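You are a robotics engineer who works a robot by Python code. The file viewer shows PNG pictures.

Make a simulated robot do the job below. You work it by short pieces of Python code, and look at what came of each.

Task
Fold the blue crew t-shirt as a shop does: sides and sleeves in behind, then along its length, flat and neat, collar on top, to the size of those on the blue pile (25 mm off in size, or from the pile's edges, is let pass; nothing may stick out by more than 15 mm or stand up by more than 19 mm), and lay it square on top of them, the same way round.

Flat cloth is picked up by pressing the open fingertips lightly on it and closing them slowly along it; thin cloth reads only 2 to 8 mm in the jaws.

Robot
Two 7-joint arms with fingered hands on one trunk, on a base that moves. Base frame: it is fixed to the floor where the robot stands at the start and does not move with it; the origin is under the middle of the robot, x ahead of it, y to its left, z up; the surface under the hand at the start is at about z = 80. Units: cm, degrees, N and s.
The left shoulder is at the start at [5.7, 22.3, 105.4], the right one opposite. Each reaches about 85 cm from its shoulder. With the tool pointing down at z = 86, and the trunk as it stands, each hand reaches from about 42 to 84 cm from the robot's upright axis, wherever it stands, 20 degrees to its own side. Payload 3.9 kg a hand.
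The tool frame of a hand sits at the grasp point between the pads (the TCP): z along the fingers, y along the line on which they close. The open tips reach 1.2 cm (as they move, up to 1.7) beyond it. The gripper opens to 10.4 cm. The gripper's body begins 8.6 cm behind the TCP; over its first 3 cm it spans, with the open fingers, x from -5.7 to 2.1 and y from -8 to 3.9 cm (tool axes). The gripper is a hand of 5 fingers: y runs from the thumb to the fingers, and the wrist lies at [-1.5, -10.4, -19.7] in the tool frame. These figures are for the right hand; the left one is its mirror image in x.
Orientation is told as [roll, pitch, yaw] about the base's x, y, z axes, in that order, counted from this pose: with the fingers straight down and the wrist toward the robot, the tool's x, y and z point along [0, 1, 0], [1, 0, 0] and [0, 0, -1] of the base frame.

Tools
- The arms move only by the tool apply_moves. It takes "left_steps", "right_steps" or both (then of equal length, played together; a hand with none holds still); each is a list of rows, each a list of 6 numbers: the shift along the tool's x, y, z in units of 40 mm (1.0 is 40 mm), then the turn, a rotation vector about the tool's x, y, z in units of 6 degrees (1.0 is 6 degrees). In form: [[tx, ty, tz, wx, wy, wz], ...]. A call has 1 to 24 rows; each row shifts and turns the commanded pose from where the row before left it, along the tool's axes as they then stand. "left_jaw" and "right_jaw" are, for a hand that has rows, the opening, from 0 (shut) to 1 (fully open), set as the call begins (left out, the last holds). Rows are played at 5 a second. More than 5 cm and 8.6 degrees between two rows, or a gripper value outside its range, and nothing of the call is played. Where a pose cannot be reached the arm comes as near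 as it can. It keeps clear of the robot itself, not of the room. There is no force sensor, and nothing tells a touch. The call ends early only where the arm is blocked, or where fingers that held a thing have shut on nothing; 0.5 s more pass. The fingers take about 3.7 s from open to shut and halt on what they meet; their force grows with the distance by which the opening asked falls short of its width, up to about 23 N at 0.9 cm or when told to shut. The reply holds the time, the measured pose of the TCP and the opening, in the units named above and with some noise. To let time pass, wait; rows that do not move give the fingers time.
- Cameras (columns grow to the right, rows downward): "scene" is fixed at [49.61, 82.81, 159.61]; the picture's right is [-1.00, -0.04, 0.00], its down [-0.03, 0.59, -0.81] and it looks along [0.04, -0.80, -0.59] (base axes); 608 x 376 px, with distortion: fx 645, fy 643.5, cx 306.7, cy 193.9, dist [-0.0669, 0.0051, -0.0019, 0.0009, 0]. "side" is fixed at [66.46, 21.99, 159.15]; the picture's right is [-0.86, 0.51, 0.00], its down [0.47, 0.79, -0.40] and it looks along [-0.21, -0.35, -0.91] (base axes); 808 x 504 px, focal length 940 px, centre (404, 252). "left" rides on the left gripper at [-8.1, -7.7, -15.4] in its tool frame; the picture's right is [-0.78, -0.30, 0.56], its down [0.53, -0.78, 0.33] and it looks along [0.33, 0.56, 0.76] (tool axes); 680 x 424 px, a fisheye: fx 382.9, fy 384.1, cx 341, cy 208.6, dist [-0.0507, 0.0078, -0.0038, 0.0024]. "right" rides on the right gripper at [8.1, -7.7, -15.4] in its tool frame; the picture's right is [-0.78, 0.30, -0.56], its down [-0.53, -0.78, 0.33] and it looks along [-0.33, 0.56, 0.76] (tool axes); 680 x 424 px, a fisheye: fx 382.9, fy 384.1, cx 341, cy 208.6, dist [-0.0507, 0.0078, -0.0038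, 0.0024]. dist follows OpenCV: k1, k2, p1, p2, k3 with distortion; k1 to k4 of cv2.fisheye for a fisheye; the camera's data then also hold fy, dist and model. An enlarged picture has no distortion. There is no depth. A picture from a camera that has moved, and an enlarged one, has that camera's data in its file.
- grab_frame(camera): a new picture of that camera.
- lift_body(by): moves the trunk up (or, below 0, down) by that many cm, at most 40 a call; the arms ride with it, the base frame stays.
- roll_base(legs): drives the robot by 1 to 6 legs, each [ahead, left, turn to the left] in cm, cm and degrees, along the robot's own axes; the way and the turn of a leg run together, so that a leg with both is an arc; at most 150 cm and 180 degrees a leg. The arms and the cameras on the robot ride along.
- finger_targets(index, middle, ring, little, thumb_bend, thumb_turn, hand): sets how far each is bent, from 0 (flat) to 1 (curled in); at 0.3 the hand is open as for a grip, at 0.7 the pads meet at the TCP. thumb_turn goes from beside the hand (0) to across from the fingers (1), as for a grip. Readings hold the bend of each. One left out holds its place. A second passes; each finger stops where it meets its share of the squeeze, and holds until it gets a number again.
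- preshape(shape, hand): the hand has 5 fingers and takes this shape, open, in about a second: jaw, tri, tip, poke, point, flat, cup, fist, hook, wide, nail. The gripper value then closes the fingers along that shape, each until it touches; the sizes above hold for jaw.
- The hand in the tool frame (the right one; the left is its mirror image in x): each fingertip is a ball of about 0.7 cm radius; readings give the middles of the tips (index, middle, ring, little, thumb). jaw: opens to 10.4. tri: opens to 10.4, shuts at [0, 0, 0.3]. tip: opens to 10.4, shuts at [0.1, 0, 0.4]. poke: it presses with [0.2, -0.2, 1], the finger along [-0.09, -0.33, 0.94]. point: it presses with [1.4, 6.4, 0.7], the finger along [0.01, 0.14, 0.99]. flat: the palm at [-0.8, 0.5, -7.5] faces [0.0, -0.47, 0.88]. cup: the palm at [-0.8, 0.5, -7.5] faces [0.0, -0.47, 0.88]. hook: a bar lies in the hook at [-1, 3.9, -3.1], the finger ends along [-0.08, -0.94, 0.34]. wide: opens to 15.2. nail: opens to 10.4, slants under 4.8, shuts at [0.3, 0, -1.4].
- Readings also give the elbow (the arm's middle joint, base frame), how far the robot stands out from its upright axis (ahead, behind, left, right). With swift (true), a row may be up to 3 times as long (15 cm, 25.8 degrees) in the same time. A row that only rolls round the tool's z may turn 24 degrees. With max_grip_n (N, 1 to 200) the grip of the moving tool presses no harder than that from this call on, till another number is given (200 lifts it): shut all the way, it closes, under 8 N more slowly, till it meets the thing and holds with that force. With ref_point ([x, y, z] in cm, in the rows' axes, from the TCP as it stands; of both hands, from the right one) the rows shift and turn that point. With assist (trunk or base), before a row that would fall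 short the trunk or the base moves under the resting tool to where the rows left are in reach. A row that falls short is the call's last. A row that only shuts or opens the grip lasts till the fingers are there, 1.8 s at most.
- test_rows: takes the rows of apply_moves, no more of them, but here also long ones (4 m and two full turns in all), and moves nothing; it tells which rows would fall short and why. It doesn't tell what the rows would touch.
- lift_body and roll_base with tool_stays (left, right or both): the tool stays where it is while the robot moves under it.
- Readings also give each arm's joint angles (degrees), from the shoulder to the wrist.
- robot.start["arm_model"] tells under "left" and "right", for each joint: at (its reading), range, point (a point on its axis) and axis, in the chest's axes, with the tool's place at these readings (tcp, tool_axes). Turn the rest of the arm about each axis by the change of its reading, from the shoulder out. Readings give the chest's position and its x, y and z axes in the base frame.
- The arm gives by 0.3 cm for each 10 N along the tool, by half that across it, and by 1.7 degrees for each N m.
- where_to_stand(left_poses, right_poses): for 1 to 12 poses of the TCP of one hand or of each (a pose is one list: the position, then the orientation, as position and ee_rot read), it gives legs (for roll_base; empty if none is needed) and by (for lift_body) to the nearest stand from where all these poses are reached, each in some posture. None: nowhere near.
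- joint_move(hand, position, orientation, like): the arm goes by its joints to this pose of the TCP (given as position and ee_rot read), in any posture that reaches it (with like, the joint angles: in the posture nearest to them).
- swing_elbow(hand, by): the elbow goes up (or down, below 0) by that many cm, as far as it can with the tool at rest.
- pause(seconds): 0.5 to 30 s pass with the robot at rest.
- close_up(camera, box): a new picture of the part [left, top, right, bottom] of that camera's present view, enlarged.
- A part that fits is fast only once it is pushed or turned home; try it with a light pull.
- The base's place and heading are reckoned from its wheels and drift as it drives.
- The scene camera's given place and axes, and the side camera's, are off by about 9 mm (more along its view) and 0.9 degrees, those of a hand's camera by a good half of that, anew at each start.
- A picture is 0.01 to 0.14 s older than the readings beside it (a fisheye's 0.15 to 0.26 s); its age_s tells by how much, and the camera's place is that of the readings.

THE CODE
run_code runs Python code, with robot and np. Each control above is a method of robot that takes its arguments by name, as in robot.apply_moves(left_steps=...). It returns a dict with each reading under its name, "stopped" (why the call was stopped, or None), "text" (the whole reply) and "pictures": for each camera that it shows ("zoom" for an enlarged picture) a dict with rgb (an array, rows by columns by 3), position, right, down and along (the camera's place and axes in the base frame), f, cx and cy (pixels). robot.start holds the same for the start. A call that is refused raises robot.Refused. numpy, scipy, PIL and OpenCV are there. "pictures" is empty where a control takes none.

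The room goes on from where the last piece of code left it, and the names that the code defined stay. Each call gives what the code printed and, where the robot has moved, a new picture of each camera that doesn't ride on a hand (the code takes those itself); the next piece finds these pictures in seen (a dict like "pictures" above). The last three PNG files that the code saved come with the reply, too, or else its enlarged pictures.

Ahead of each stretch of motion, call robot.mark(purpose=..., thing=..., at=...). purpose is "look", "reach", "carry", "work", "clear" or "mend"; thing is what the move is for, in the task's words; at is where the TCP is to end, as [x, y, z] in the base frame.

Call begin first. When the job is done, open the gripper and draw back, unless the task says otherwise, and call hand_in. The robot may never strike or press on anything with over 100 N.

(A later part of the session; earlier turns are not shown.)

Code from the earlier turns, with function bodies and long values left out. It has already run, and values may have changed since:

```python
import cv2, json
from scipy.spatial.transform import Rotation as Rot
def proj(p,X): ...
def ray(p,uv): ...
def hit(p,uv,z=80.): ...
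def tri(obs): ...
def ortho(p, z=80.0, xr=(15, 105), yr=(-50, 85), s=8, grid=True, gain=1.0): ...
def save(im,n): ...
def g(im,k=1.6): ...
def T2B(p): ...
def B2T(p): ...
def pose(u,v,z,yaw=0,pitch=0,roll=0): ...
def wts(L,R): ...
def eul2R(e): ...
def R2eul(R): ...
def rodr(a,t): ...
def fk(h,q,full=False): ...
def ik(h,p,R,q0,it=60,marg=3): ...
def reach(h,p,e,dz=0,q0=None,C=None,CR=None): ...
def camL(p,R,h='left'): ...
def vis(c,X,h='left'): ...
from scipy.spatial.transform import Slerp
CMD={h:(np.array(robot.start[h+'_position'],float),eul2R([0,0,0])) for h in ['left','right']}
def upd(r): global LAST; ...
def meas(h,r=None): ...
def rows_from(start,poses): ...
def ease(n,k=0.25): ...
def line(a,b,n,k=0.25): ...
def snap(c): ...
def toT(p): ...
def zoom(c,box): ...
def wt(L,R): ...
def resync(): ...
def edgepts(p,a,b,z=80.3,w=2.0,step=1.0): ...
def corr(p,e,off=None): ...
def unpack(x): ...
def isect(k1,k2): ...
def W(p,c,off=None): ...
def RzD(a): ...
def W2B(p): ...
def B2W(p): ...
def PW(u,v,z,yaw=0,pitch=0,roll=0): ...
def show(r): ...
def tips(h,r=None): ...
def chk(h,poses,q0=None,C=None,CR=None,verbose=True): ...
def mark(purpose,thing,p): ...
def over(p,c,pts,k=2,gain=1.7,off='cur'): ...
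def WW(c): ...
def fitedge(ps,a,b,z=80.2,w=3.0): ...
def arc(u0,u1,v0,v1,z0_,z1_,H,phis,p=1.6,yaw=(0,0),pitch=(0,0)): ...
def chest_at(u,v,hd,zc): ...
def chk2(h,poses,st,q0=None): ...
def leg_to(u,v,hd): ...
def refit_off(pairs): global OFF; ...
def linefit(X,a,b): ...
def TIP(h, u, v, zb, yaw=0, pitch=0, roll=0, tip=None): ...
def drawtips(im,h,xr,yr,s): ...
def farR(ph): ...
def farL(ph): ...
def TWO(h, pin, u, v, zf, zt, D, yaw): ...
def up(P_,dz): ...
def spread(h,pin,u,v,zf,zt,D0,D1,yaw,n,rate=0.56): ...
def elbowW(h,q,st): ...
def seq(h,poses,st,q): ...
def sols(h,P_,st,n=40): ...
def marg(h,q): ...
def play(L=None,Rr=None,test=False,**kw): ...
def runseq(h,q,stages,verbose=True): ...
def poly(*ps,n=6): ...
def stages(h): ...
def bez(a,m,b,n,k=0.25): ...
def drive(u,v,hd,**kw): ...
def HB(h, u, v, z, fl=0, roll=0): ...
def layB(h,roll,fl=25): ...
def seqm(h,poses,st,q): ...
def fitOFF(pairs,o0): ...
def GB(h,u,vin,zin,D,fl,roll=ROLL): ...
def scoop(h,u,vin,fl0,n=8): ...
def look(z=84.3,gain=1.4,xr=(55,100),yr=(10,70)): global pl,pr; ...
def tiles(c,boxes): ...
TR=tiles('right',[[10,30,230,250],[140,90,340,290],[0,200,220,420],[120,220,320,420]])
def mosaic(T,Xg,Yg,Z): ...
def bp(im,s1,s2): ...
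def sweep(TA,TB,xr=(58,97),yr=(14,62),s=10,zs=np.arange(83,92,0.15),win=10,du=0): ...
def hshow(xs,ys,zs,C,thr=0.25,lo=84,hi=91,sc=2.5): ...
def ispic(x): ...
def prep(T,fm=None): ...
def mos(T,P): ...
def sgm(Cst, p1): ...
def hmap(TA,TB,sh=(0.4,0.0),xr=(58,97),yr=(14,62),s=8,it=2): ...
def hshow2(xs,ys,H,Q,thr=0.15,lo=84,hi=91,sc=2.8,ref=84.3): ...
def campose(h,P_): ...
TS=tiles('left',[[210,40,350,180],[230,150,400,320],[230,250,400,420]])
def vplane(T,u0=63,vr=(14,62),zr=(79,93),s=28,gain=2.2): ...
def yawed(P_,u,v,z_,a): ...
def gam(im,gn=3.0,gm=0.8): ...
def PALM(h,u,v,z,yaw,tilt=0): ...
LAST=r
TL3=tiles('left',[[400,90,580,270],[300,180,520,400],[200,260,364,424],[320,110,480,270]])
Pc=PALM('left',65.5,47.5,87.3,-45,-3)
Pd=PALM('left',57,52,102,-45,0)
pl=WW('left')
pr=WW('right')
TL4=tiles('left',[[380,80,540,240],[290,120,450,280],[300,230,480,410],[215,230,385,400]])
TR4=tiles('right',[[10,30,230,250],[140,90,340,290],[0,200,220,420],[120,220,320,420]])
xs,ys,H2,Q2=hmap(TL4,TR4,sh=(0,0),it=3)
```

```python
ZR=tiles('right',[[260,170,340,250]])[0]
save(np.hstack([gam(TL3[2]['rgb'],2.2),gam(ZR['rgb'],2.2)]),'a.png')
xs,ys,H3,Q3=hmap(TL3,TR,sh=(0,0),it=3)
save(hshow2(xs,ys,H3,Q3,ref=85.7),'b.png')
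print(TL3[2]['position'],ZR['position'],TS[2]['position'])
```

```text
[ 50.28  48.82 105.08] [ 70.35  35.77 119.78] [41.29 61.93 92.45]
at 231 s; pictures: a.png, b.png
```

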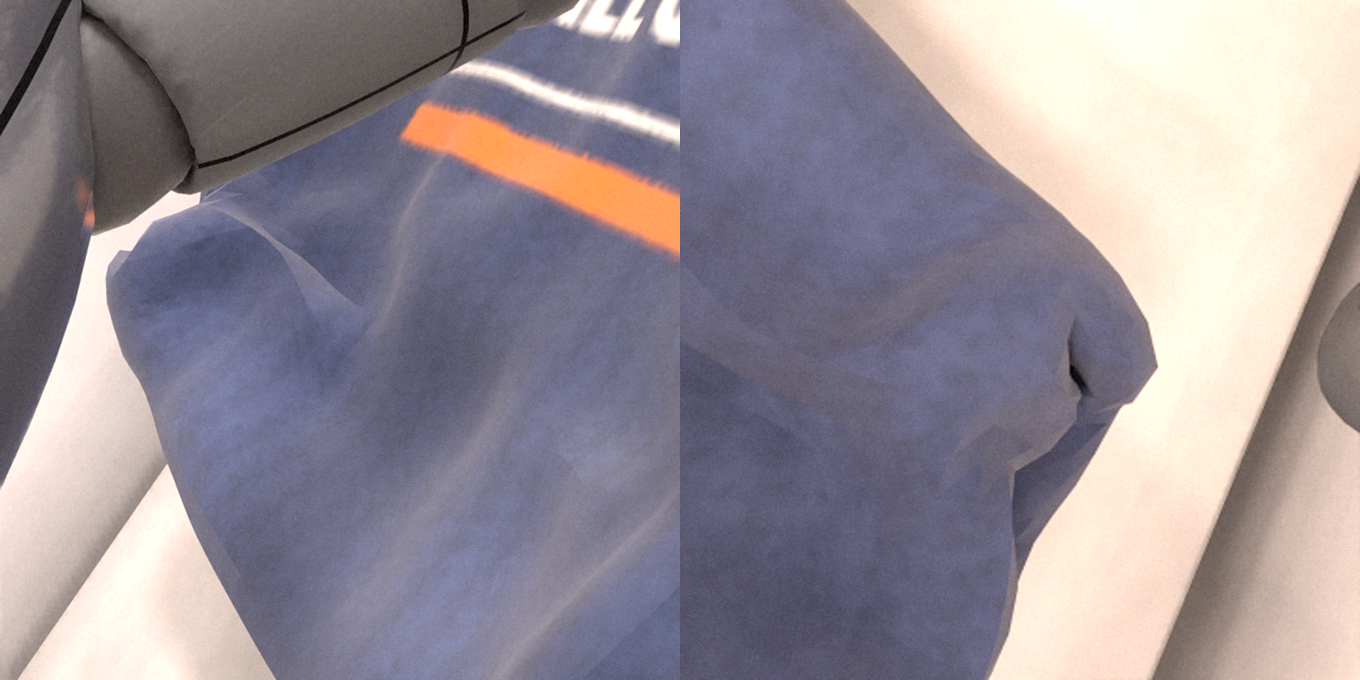

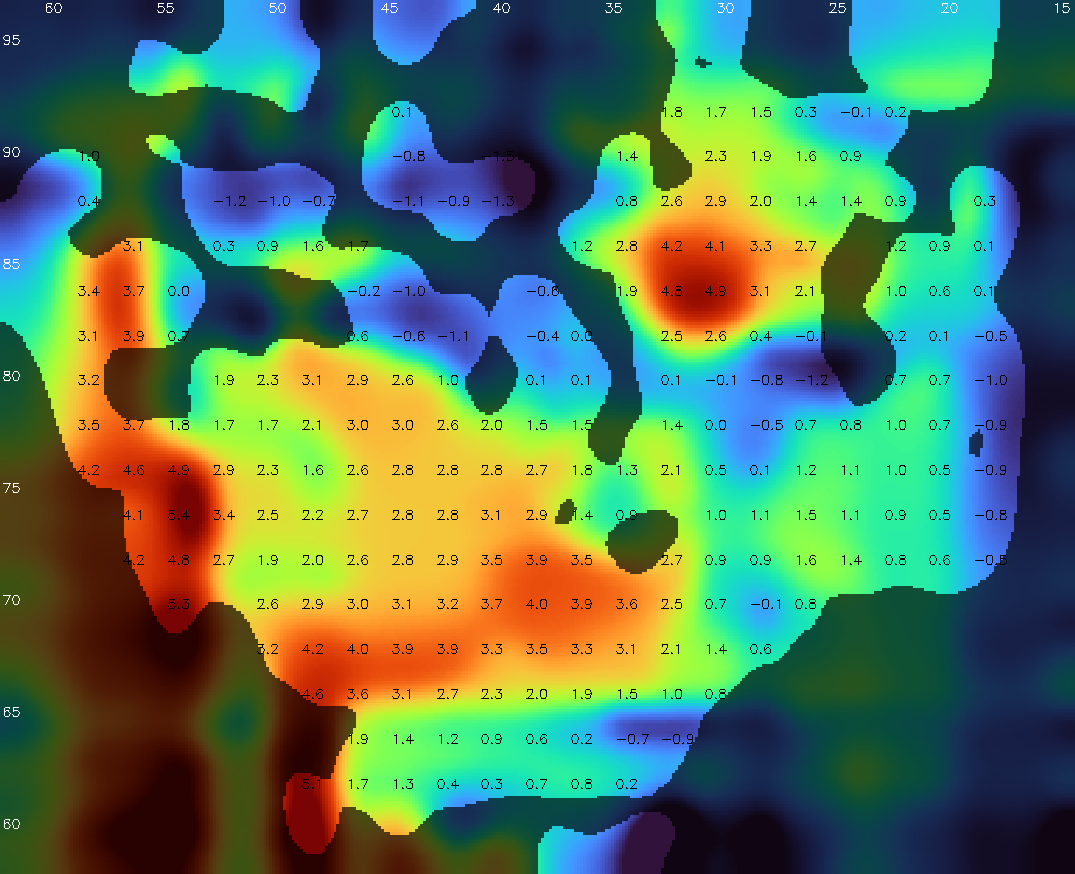

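```python
print('far corner',tri([(TL3[2],np.array([[120,252.]])),(ZR,np.array([[477,366.]]))]),tri([(TL3[2],np.array([[150,228.]])),(ZR,np.array([[395,330.]]))]))
A1=PALM('left',69.5,36.5,87.7,-32,-1.5); A2=PALM('left',78.5,33,87.85,-12,0); A3=PALM('left',81,52.8,87.8,-3,1)
def hop(a,b,h=6,n=10,dv=0):
    # cubic arch from a to b
    sl=Slerp([0,1],Rot.from_matrix([a[1],b[1]])); p0,p3=a[0],b[0]; p1=p0+[0,0,h*1.35]; p2=p3+[0,0,h*1.35]+(W2B([0,dv,0])-W2B([0,0,0]))
    out=[]
    for s in ease(n,0.2):
        w=3*s*s-2*s**3
        out.append(((1-s)**3*p0+3*s*(1-s)**2*p1+3*s*s*(1-s)*p2+s**3*p3,sl(min(1,w)).as_matrix()))
    return out
S1=bez(CMD['left'],A1[0]+np.array([0,0,12]),A1,12)+[A1]
S2=hop(A1,A2,6.5,11)+[A2]
S3=hop(A2,A3,8,15,dv=-3)+[A3]
print(chk('left',S1+S2+S3,verbose=False))
for s in S2+S3: print(B2W(s[0]+s[1]@np.array([1.15,10.37,-1.62])).round(1),end=' ')
print(play(S1+S2[:-1],None,test=True)['text'][:200])
```

```text
far corner (array([88.77, 52.74, 90.43]), [0.45, 0.45]) (array([86.75, 51.74, 91.05]), [0.63, 0.63])
(np.float64(0.0), array([ 46.42,  -2.43, -48.2 ,  51.12,   8.04, -24.49,  25.1 ]))
[79.5 30.7 88.5] [79.9 30.7 90.4] [80.9 30.7 92.2] [82.3 30.7 93.3] [83.9 30.8 93.9] [85.6 30.8 93.9] [87.1 30.9 93.3] [88.4 30.9 92.1] [89.4 30.9 90.3] [89.8 31.  88.3] [89.8 31.  87.3] [89.8 31.  87.3] [89.8 31.  88.1] [89.8 31.3 89.6] [90.  32.1 91.4] [90.2 33.4 93. ] [90.4 35.2 94.1] [90.7 37.2 94.9] [91.  39.5 95.3] [91.3 41.8 95.2] [91.6 44.2 94.8] [91.9 46.4 94. ] [92.1 48.5 92.8] [92.3 50.3 91.2] [92.4 51.6 89.3] [92.5 52.3 87.8] [92.5 52.5 87.1] [92.5 52.5 87.1] every row is in reach
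left fingertips at the last pose, as now bent (base frame): [[71.6, 59.0, 87.8], [72.4, 61.5, 87.7], [71.1, 63.5, 87.8], [68.3, 65.3, 87.8], [67.6, 55.4, 87.9]]
every row is in reach
left fingertips at the last pose, as now bent (base frame): [[71.6, 59.0, 87.8], [72.4, 61.5, 87.7], [71.1, 63.5, 87.8], [68.3, 65.3, 87.8], [67.6, 55.4, 87.9]]
at 231 s; pictures: scene, side
```

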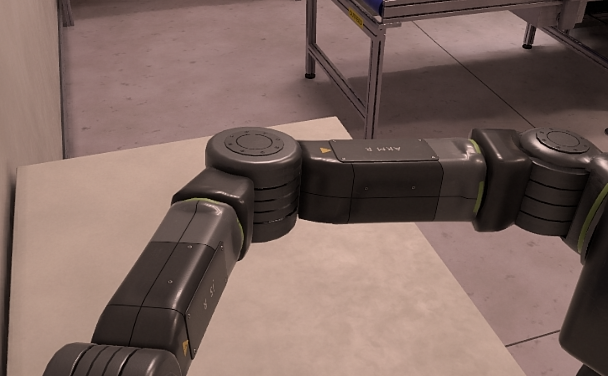

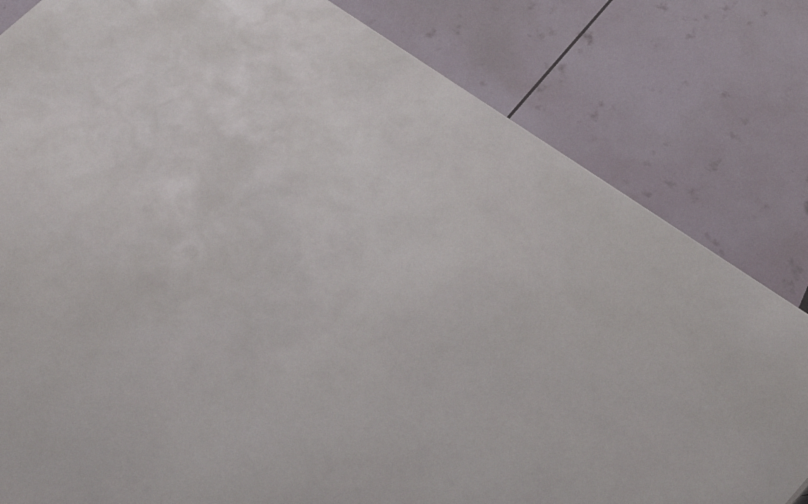

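```python
mark('work','blue crew t-shirt',A1[0]); r=play(S1,None); print(tips('left')[:,2])
mark('work','blue crew t-shirt',A2[0]); r=play(S2,None); print(tips('left')[:,2])
mark('work','blue crew t-shirt',A3[0]); r=play(S3,None); print(tips('left'))
pl=WW('left'); pr=WW('right')
save(np.vstack([cv2.resize(g(pl['rgb'],1.5),None,fx=1.6,fy=1.6),cv2.resize(g(pr['rgb'],1.5),None,fx=1.6,fy=1.6)]),'a.png')
save(gam(zoom('right',[200,120,360,280])['rgb'],2.2),'b.png')
```

```text
t 233.4 stopped None
left W [71.89 34.02 81.1 ] rot [ -0.1 -29.8 -31.8] open 9.61 err [ 0.04 -0.07  0.17] q [39.9, 5.5, -67.0, 78.7, 25.0, -24.7, 13.1]
right W [ 82.04  41.89 105.95] rot [-13.    4.7  88.9] open 6.23 err [ 0.   -0.05  0.01] q [97.0, 36.6, -86.1, 76.1, -83.6, 63.7, 149.8]
base W [20.75 31.93] 24.5 chest [ 18.88  30.9  119.48] 1.6
[88.   87.96 87.96 87.91 88.03]
t 236.4 stopped None
left W [81.34 31.45 81.13] rot [ -0.2 -28.2 -11.9] open 0.0 err [-0.01 -0.13  0.13] q [50.0, -13.7, -73.7, 51.0, -8.6, -29.9, 58.7]
right W [ 82.05  41.88 105.94] rot [-12.9   4.7  88.9] open 6.23 err [ 0.02 -0.06  0.  ] q [97.1, 36.5, -86.1, 76.1, -83.6, 63.9, 149.8]
base W [20.75 31.93] 24.5 chest [ 18.93  30.84 119.39] 1.6
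[87.92 87.9  87.81 87.8  88.02]
t 240.1 stopped None
left W [83.94 51.74 80.97] rot [ -0.1 -27.3  -3.2] open 0.0 err [ 0.01 -0.11  0.07] q [60.3, 4.7, -82.6, 52.8, 2.6, -23.3, 67.3]
right W [ 82.05  41.86 105.94] rot [-12.9   4.7  88.9] open 6.23 err [ 0.01 -0.08  0.  ] q [97.1, 36.7, -86.1, 76.3, -83.6, 63.9, 149.9]
base W [20.75 31.93] 24.5 chest [ 18.96  30.94 119.37] 1.6
[[91.27 50.12 87.68]
 [92.54 52.31 87.57]
 [91.65 54.59 87.5 ]
 [89.27 56.93 87.6 ]
 [86.5  47.47 87.71]]
at 240 s; pictures: scene, side, a.png, b.png
```

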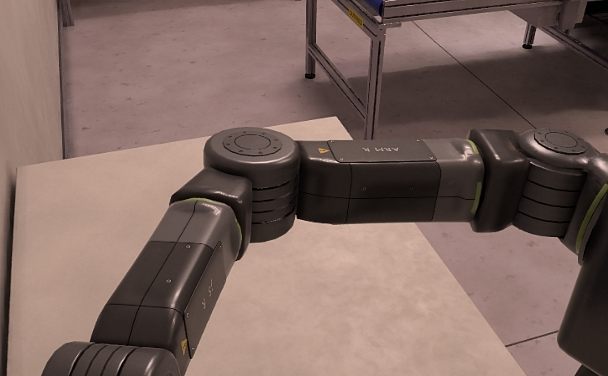

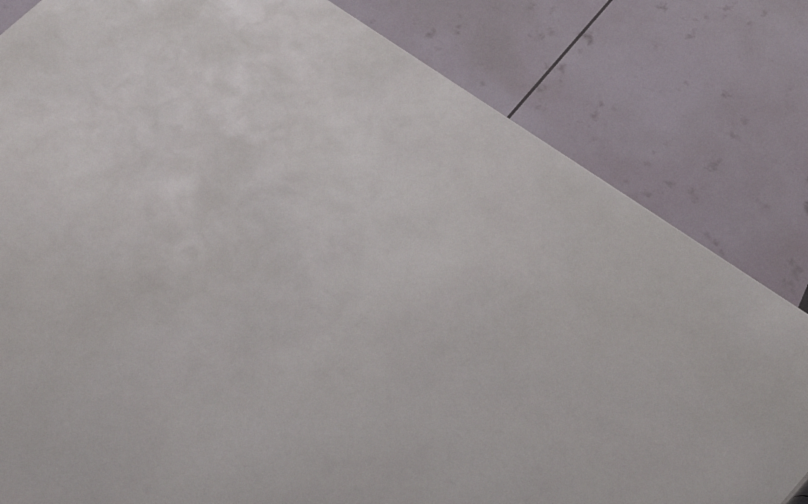

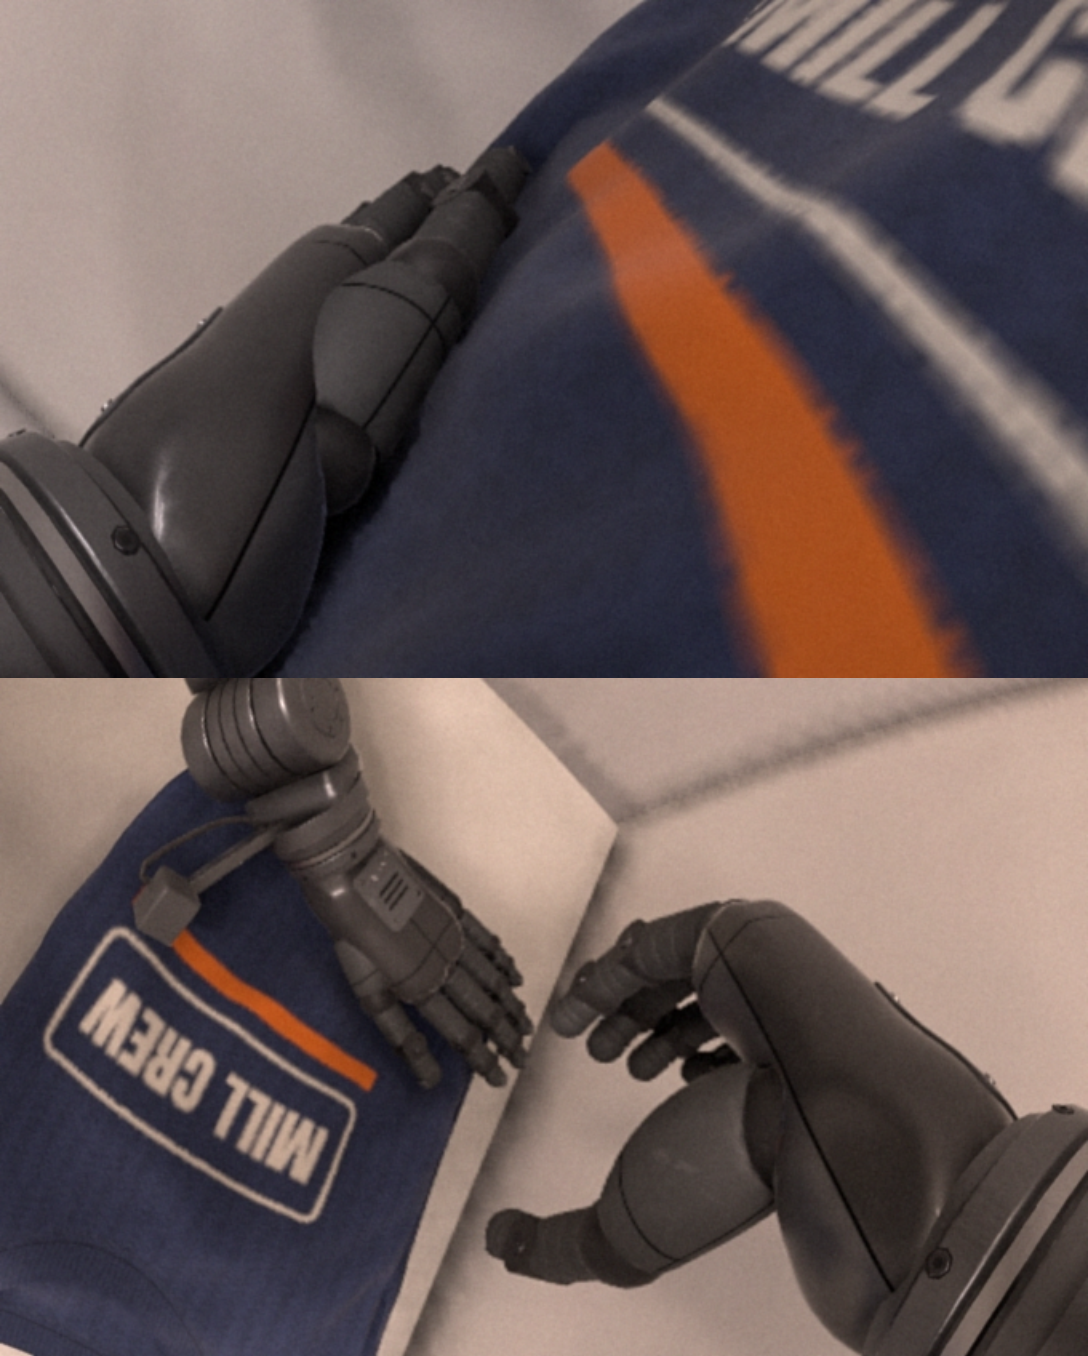

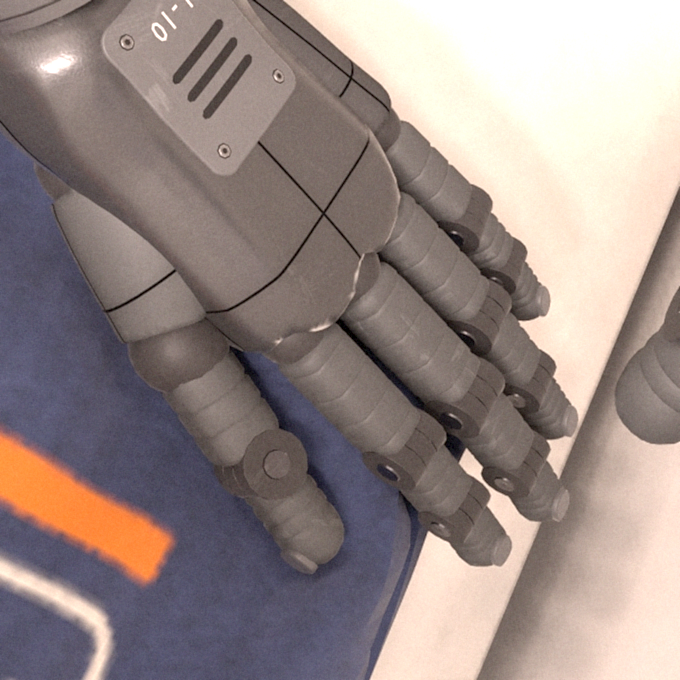

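```python
Pe=PALM('left',62,60,107,-25,18)
print(campose('left',Pe),B2W(Pe[0]+Pe[1]@np.array([1.15,10.37,-1.62])))
Ls=[up(A3,-0.25)]+bez(up(A3,-0.25),W2B(B2W(A3[0])+np.array([0,3,14])),Pe,12)
mark('clear','blue crew t-shirt',Pe[0]); r=play(Ls,None)
pl=WW('left'); pr=WW('right')
save(np.vstack([cv2.resize(g(pl['rgb'],1.5),None,fx=1.6,fy=1.6),cv2.resize(g(pr['rgb'],1.5),None,fx=1.6,fy=1.6)]),'a.png')
print(proj(pl,np.array([[63,55,87],[63,22,87],[91,55,87],[91,22,87]])))
```

```text
(array([ 49.67,  55.93, 113.34]), array([ 0.76,  0.01, -0.65])) [ 71.89  55.77 102.94]
t 243.3 stopped None
left W [62.37 58.93 99.48] rot [ -0.3 -10.4 -24.8] open 0.0 err [-0.04  0.   -0.05] q [103.9, 45.3, -110.2, 109.9, 75.7, -31.2, 25.6]
right W [ 82.04  41.98 105.92] rot [-12.9   4.8  88.9] open 6.23 err [ 0.    0.04 -0.02] q [96.9, 36.6, -86.2, 76.1, -83.6, 63.7, 149.7]
base W [20.75 31.93] 24.5 chest [ 18.87  31.04 119.52] 1.6
[[464.14 288.27]
 [626.23  21.31]
 [304.25 164.41]
 [448.62  -3.03]]
at 243 s; pictures: scene, side, a.png
```

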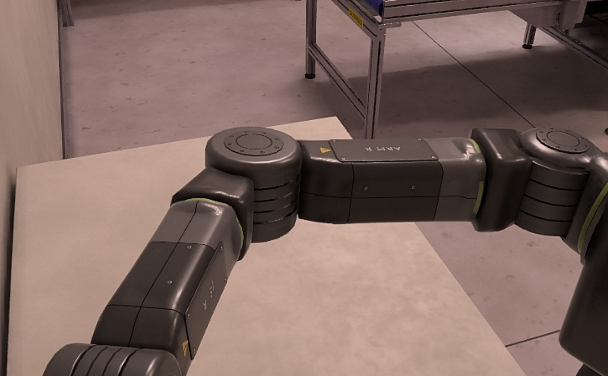

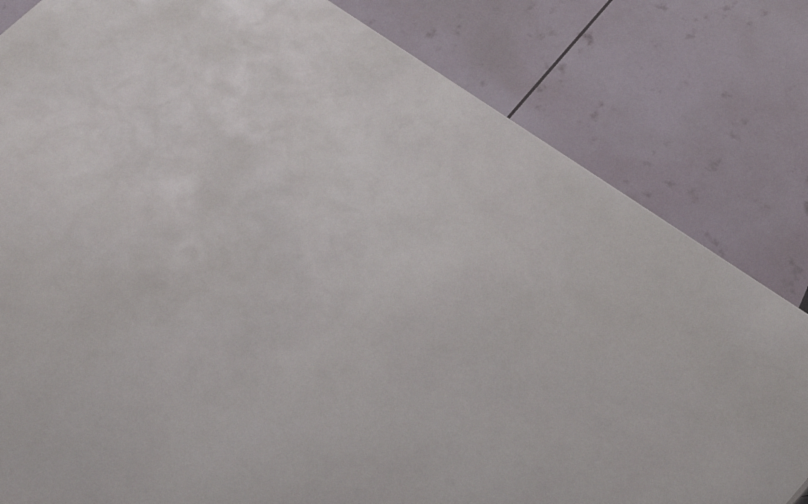

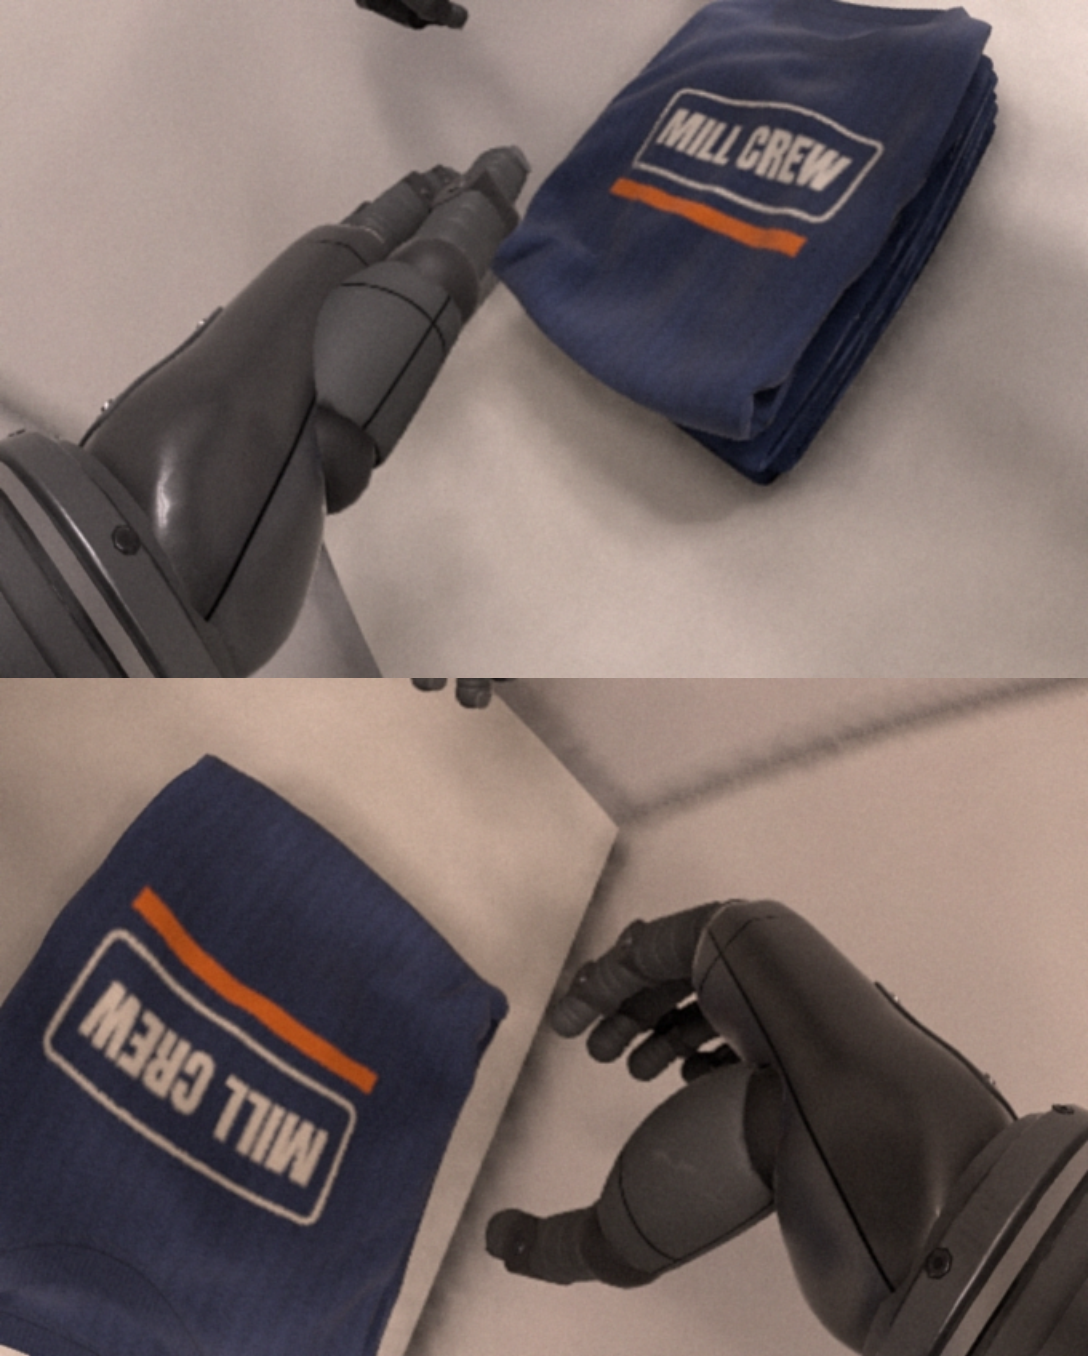

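```python
TL5=tiles('left',[[480,0,640,160],[370,0,530,160],[300,90,440,230],[390,140,560,310]])
TR5=tiles('right',[[10,30,230,250],[180,100,340,260],[0,200,220,420],[130,230,320,420],[70,40,220,190]])
save(np.vstack([np.hstack([g(t['rgb'],2.2) for t in TL5[:2]]),np.hstack([g(t['rgb'],2.2) for t in TL5[2:]])]),'a.png')
save(np.hstack([g(TR5[1]['rgb'],2.2),g(TR5[4]['rgb'],2.2)]),'c.png')
best=None
for sh in [(-0.3,-0.3),(0,0),(0.3,0.3),(0.6,0.6)]:
    xs,ys,H_,Q_=hmap(TL5,TR5,sh=sh,it=2); q=Q_[64:250,56:300].mean(); print(sh,q)
    if best is None or q>best[0]: best=(q,sh,H_,Q_)
H5,Q5=best[2:]
save(hshow2(xs,ys,H5,Q5,ref=85.7),'b.png')
```

```text
(-0.3, -0.3) 0.36253896
(0, 0) 0.34773454
(0.3, 0.3) 0.5517065
(0.6, 0.6) 0.40389612
at 243 s; pictures: a.png, c.png, b.png
```

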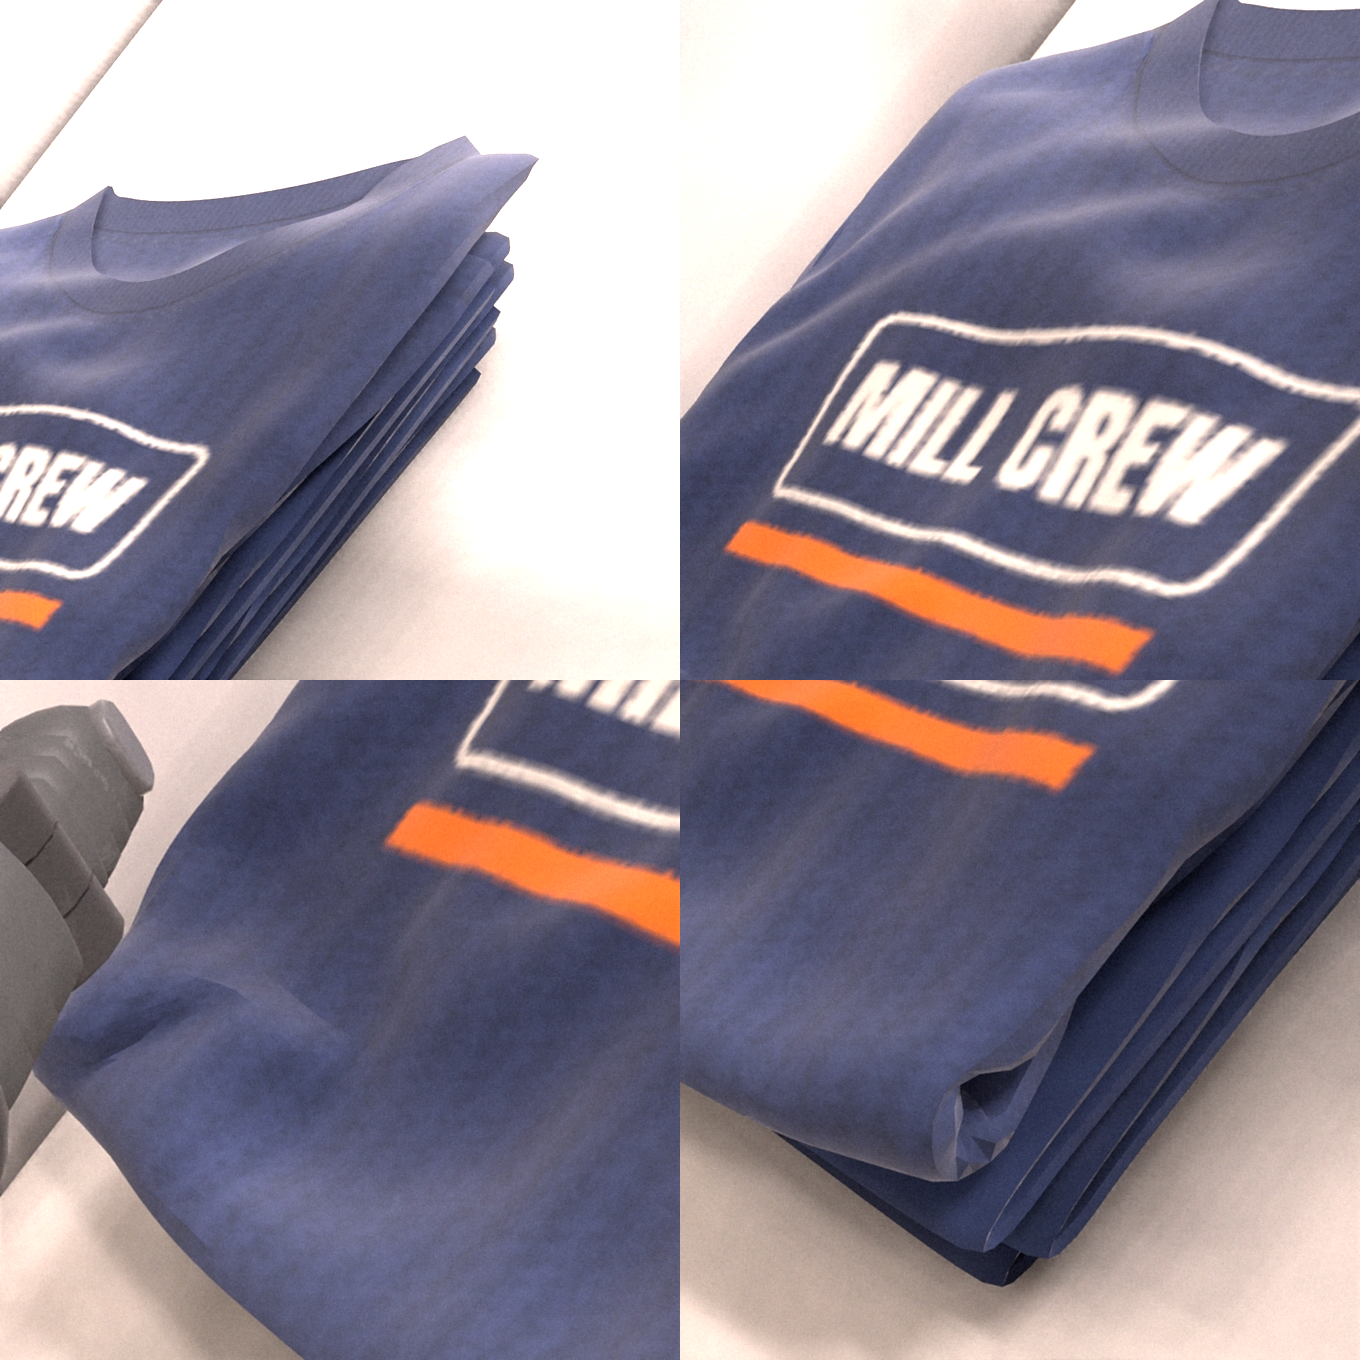

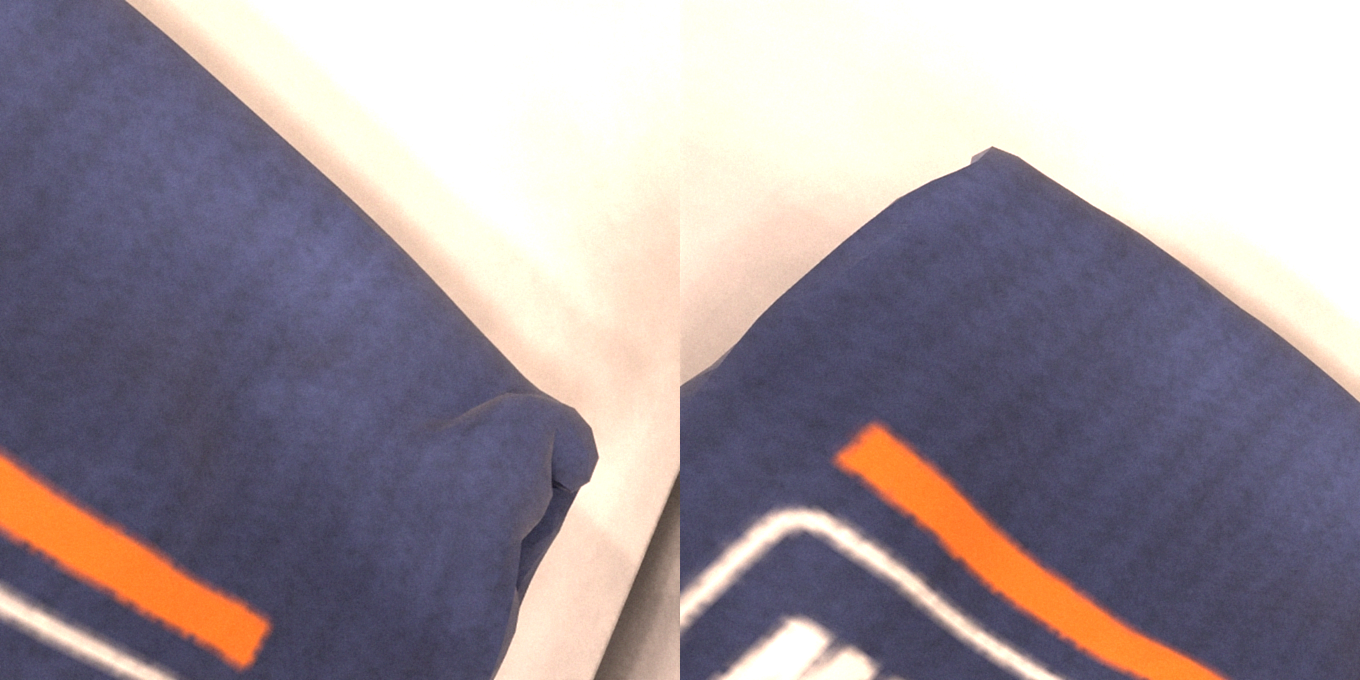

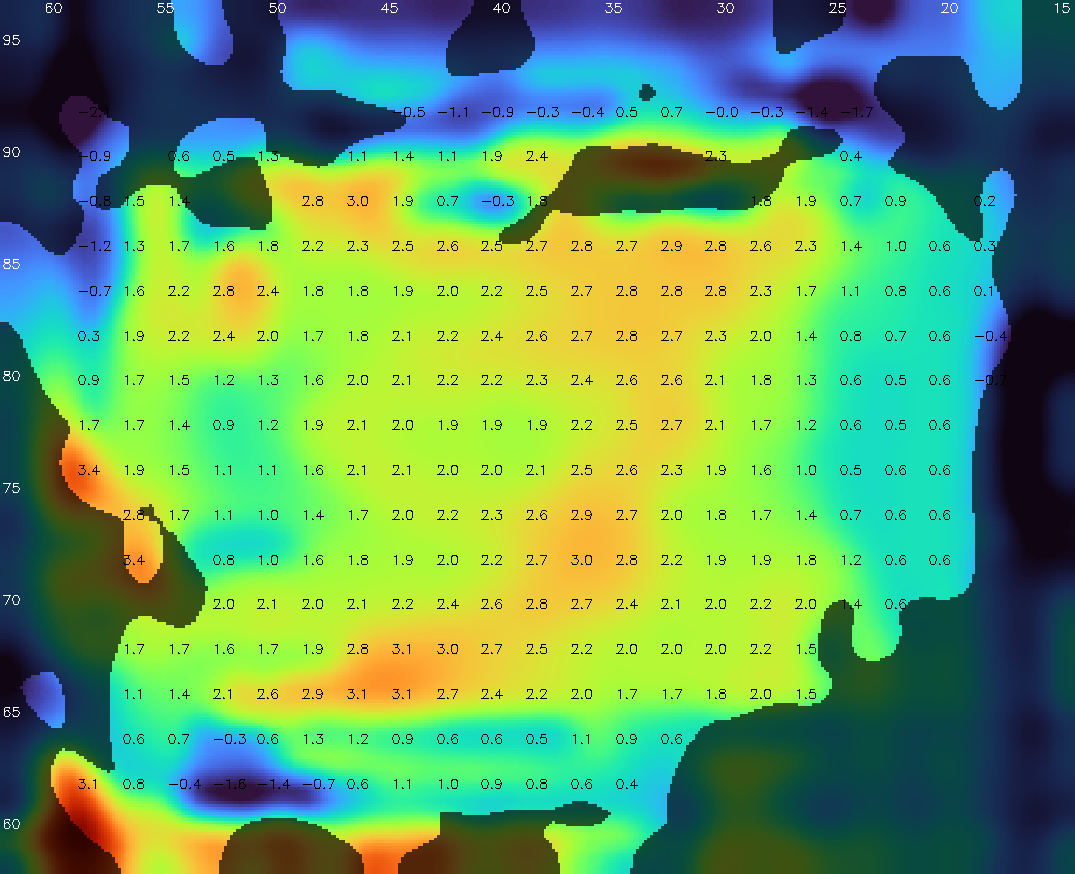

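```python
ZL=tiles('left',[[295,130,365,200]])[0]; ZR=tiles('right',[[265,170,335,240]])[0]
a=gam(ZL['rgb'],2.4); b=gam(ZR['rgb'],2.4)
# epipolar guides: right-camera points traced at several heights in the left picture
pts=[(340,245),(430,250),(525,365),(420,420),(380,520),(260,380),(330,330)]
cols=[(255,0,0),(0,255,0),(255,255,0),(0,255,255),(255,0,255),(255,255,255),(255,128,0)]
a2=a.copy(); b2=b.copy()
for p_,c_ in zip(pts,cols):
    cv2.circle(b2,p_,4,c_,-1)
    for zt in range(86,92):
        X=hit(ZR,np.array([p_],float),zt)[0]-[0.3,0.3,0]; q=proj(ZL,X).astype(int)
        cv2.circle(a2,tuple(int(i) for i in q),3,c_,-1); cv2.putText(a2,str(zt),(int(q[0])+4,int(q[1])),0,0.4,c_,1)
save(np.vstack([np.hstack([a,b]),np.hstack([a2,b2])]),'a.png')
```

```text
at 243 s; pictures: a.png
```

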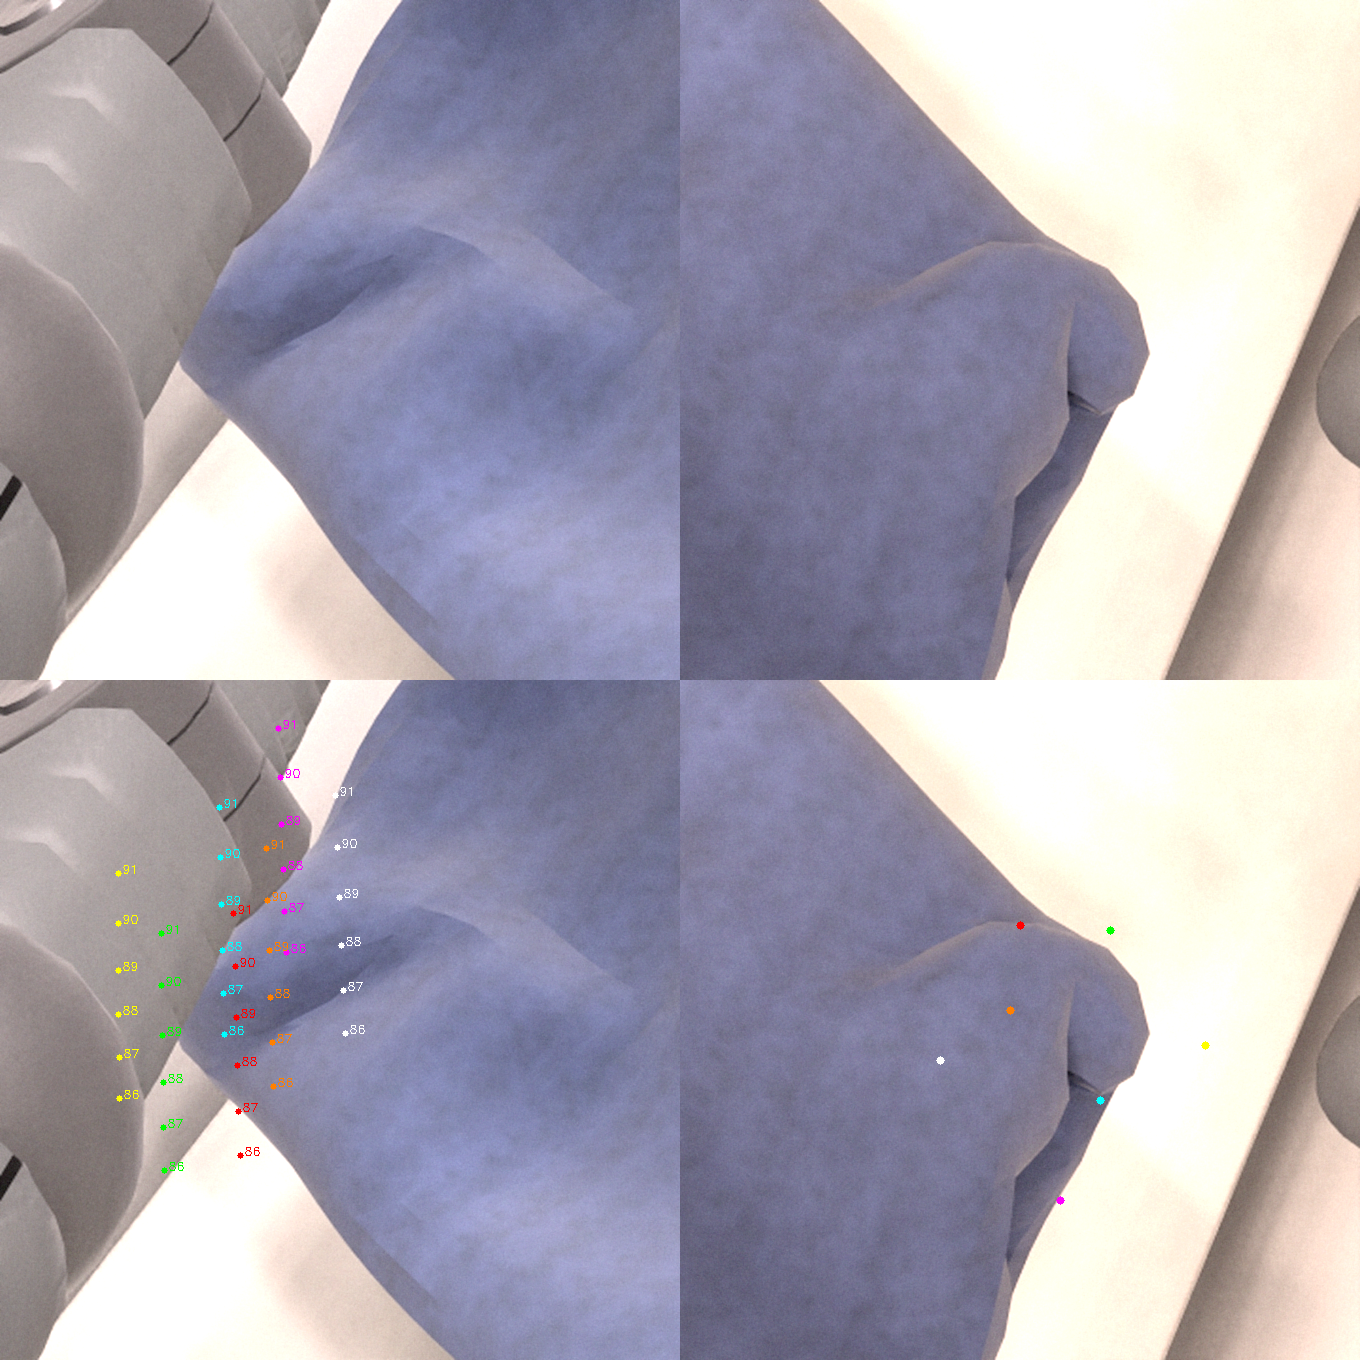

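```python
for p_,zt in [((340,245),89.7),((468,352),87.8),((330,330),89.7),((260,380),89),((335,500),88.5),((200,90),87.3)]:
    print(p_,hit(ZR,np.array([p_],float),zt)[0])
FT=np.array(LAST['left_fingertips']); print(FT)
def FING(u,v,zb,yaw,tilt,roll=0):
    R=PW(0,0,0,yaw,-28.1+tilt,roll)[1]
    return (W2B([u,v,zb+0.7])-R@FT[1],R)
def ftips(P_): return np.array([B2W(P_[0]+P_[1]@t) for t in FT])
F1=FING(89.6,50.3,87.35,-3,14); F2=FING(89.9,54.0,87.0,-3,14); F3=FING(90.2,59,86.3,-3,14)
for F in (F1,F2,F3): print(ftips(F).round(1).tolist())
Ls=bez(CMD['left'],W2B(B2W(F1[0])+np.array([-4,0,14])),F1,14)+line(F1,F2,5)
print(play(Ls,None,test=True)['text'][:60])
for s in Ls: print(ftips(s)[1].round(1),end=' ')
print(tips('right'))
```

```text
(340, 245) [86.13 54.2  89.7 ]
(468, 352) [90.17 55.42 87.8 ]
(330, 330) [86.63 52.96 89.7 ]
(260, 380) [86.33 51.93 89.  ]
(335, 500) [88.68 51.39 88.5 ]
(200, 90) [83.95 56.15 87.3 ]
[[-1.2   9.66 -2.56]
 [ 1.06 10.63 -1.94]
 [ 3.28  9.7  -2.35]
 [ 5.48  7.51 -3.59]
 [-4.12  5.58 -4.7 ]]
[[88.4, 48.1, 88.4], [89.6, 50.3, 88.0], [88.7, 52.6, 88.2], [86.4, 54.9, 88.9], [83.8, 45.4, 89.5]]
[[88.7, 51.8, 88.1], [89.9, 54.0, 87.7], [89.0, 56.3, 87.9], [86.7, 58.6, 88.5], [84.1, 49.1, 89.1]]
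[[89.0, 56.8, 87.4], [90.2, 59.0, 87.0], [89.3, 61.3, 87.2], [87.0, 63.6, 87.8], [84.4, 54.1, 88.4]]
every row is in reach
left fingertips at the last pose, as now bent (base frame): [[63.7, 80.5, 88.0], [64.0, 83.1, 87.6], [62.5, 84.9, 87.9], [59.4, 86.2, 88.5], [60.4, 76.4, 89.1]]
every row is in reach
left fingertips at the last pose, as n
[ 72.7  55.2 103.2] [ 74.1  54.6 103. ] [ 76.   53.6 102.5] [ 78.1  52.7 101.9] [ 80.   51.9 101. ] [81.7 51.2 99.9] [83.3 50.6 98.7] [84.8 50.3 97.3] [86.1 50.  95.7] [87.2 49.9 93.9] [88.2 49.9 91.9] [89.  50.1 90.1] [89.4 50.2 88.7] [89.6 50.3 88. ] [89.6 50.8 88. ] [89.7 51.7 87.9] [89.8 52.6 87.8] [89.9 53.5 87.7] [89.9 54.  87.7] [[ 81.66  45.78 105.03]
 [ 83.26  45.71 105.4 ]
 [ 84.86  45.77 106.24]
 [ 86.09  46.06 107.77]
 [ 81.97  38.02 105.99]]
at 243 s; pictures: scene, side
```

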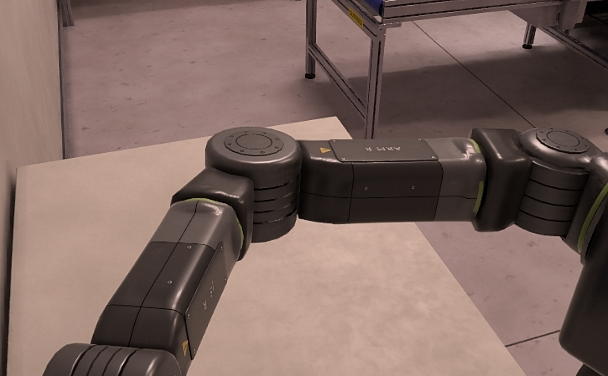

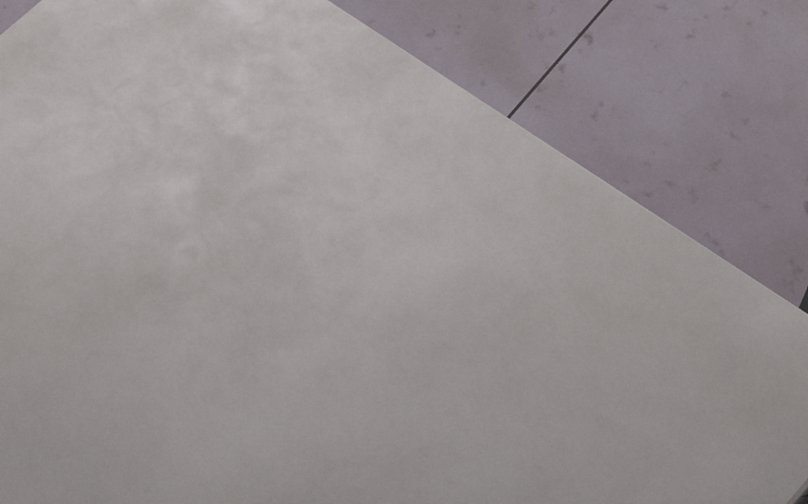

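```python
F1=FING(84.0,52.2,87.35,0,14); F2=FING(88.6,53.2,87.05,0,12)
Ls=bez(CMD['left'],W2B(B2W(F1[0])+np.array([-5,0,6])),F1,11,)+line(F1,F2,6)
for s in Ls: print(ftips(s)[1].round(1),end=' ')
t=play(Ls,None,test=True)
if 'every row' in t['text']:
    mark('work','blue crew t-shirt',F2[0]); r=play(Ls,None); print(tips('left'))
    pr0=pr; pl=WW('left'); pr=WW('right')
    save(np.hstack([ortho(pr0,87.7,(58,97),(25,62),16,gain=1.8),ortho(pr,87.7,(58,97),(25,62),16,gain=1.8)]),'a.png')
    save(np.hstack([gam(zoom('right',[250,150,350,250])['rgb'],2.2),gam(zoom('left',[230,40,430,240])['rgb'],2.2)]),'b.png')
```

```text
[ 72.6  55.2 102.6] [ 73.7  54.4 101.2] [75.2 53.5 99.2] [76.6 52.7 97.3] [78.  52.2 95.6] [79.4 51.8 93.9] [80.6 51.6 92.3] [81.8 51.6 90.8] [82.9 51.8 89.4] [83.7 52.  88.5] [84.  52.2 88. ] [84.5 52.3 88. ] [85.4 52.5 88. ] [86.3 52.7 87.9] [87.2 52.9 87.8] [88.1 53.1 87.8] [88.6 53.2 87.8] every row is in reach
left fingertips at the last pose, as now bent (base frame): [[62.9, 79.3, 88.0], [63.1, 81.8, 87.7], [61.4, 83.6, 88.0], [58.3, 84.7, 88.5], [59.8, 75.0, 89.0]]
t 247.1 stopped None
left W [78.86 52.06 82.98] rot [ -0.4 -16.2   0.1] open 0.0 err [-0.06 -0.08  0.04] q [73.0, 11.6, -98.8, 70.2, 24.3, -38.2, 70.5]
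right W [ 82.04  41.9  105.94] rot [-12.9   4.7  88.9] open 6.23 err [ 0.   -0.04  0.  ] q [97.2, 36.7, -86.1, 76.3, -83.5, 63.9, 149.8]
base W [20.75 31.93] 24.5 chest [ 18.95  30.96 119.31] 1.7
[[87.42 50.88 88.14]
 [88.42 53.01 87.9 ]
 [87.64 55.27 87.96]
 [85.08 57.57 88.49]
 [82.9  47.97 89.08]]
at 247 s; pictures: scene, side, a.png, b.png
```

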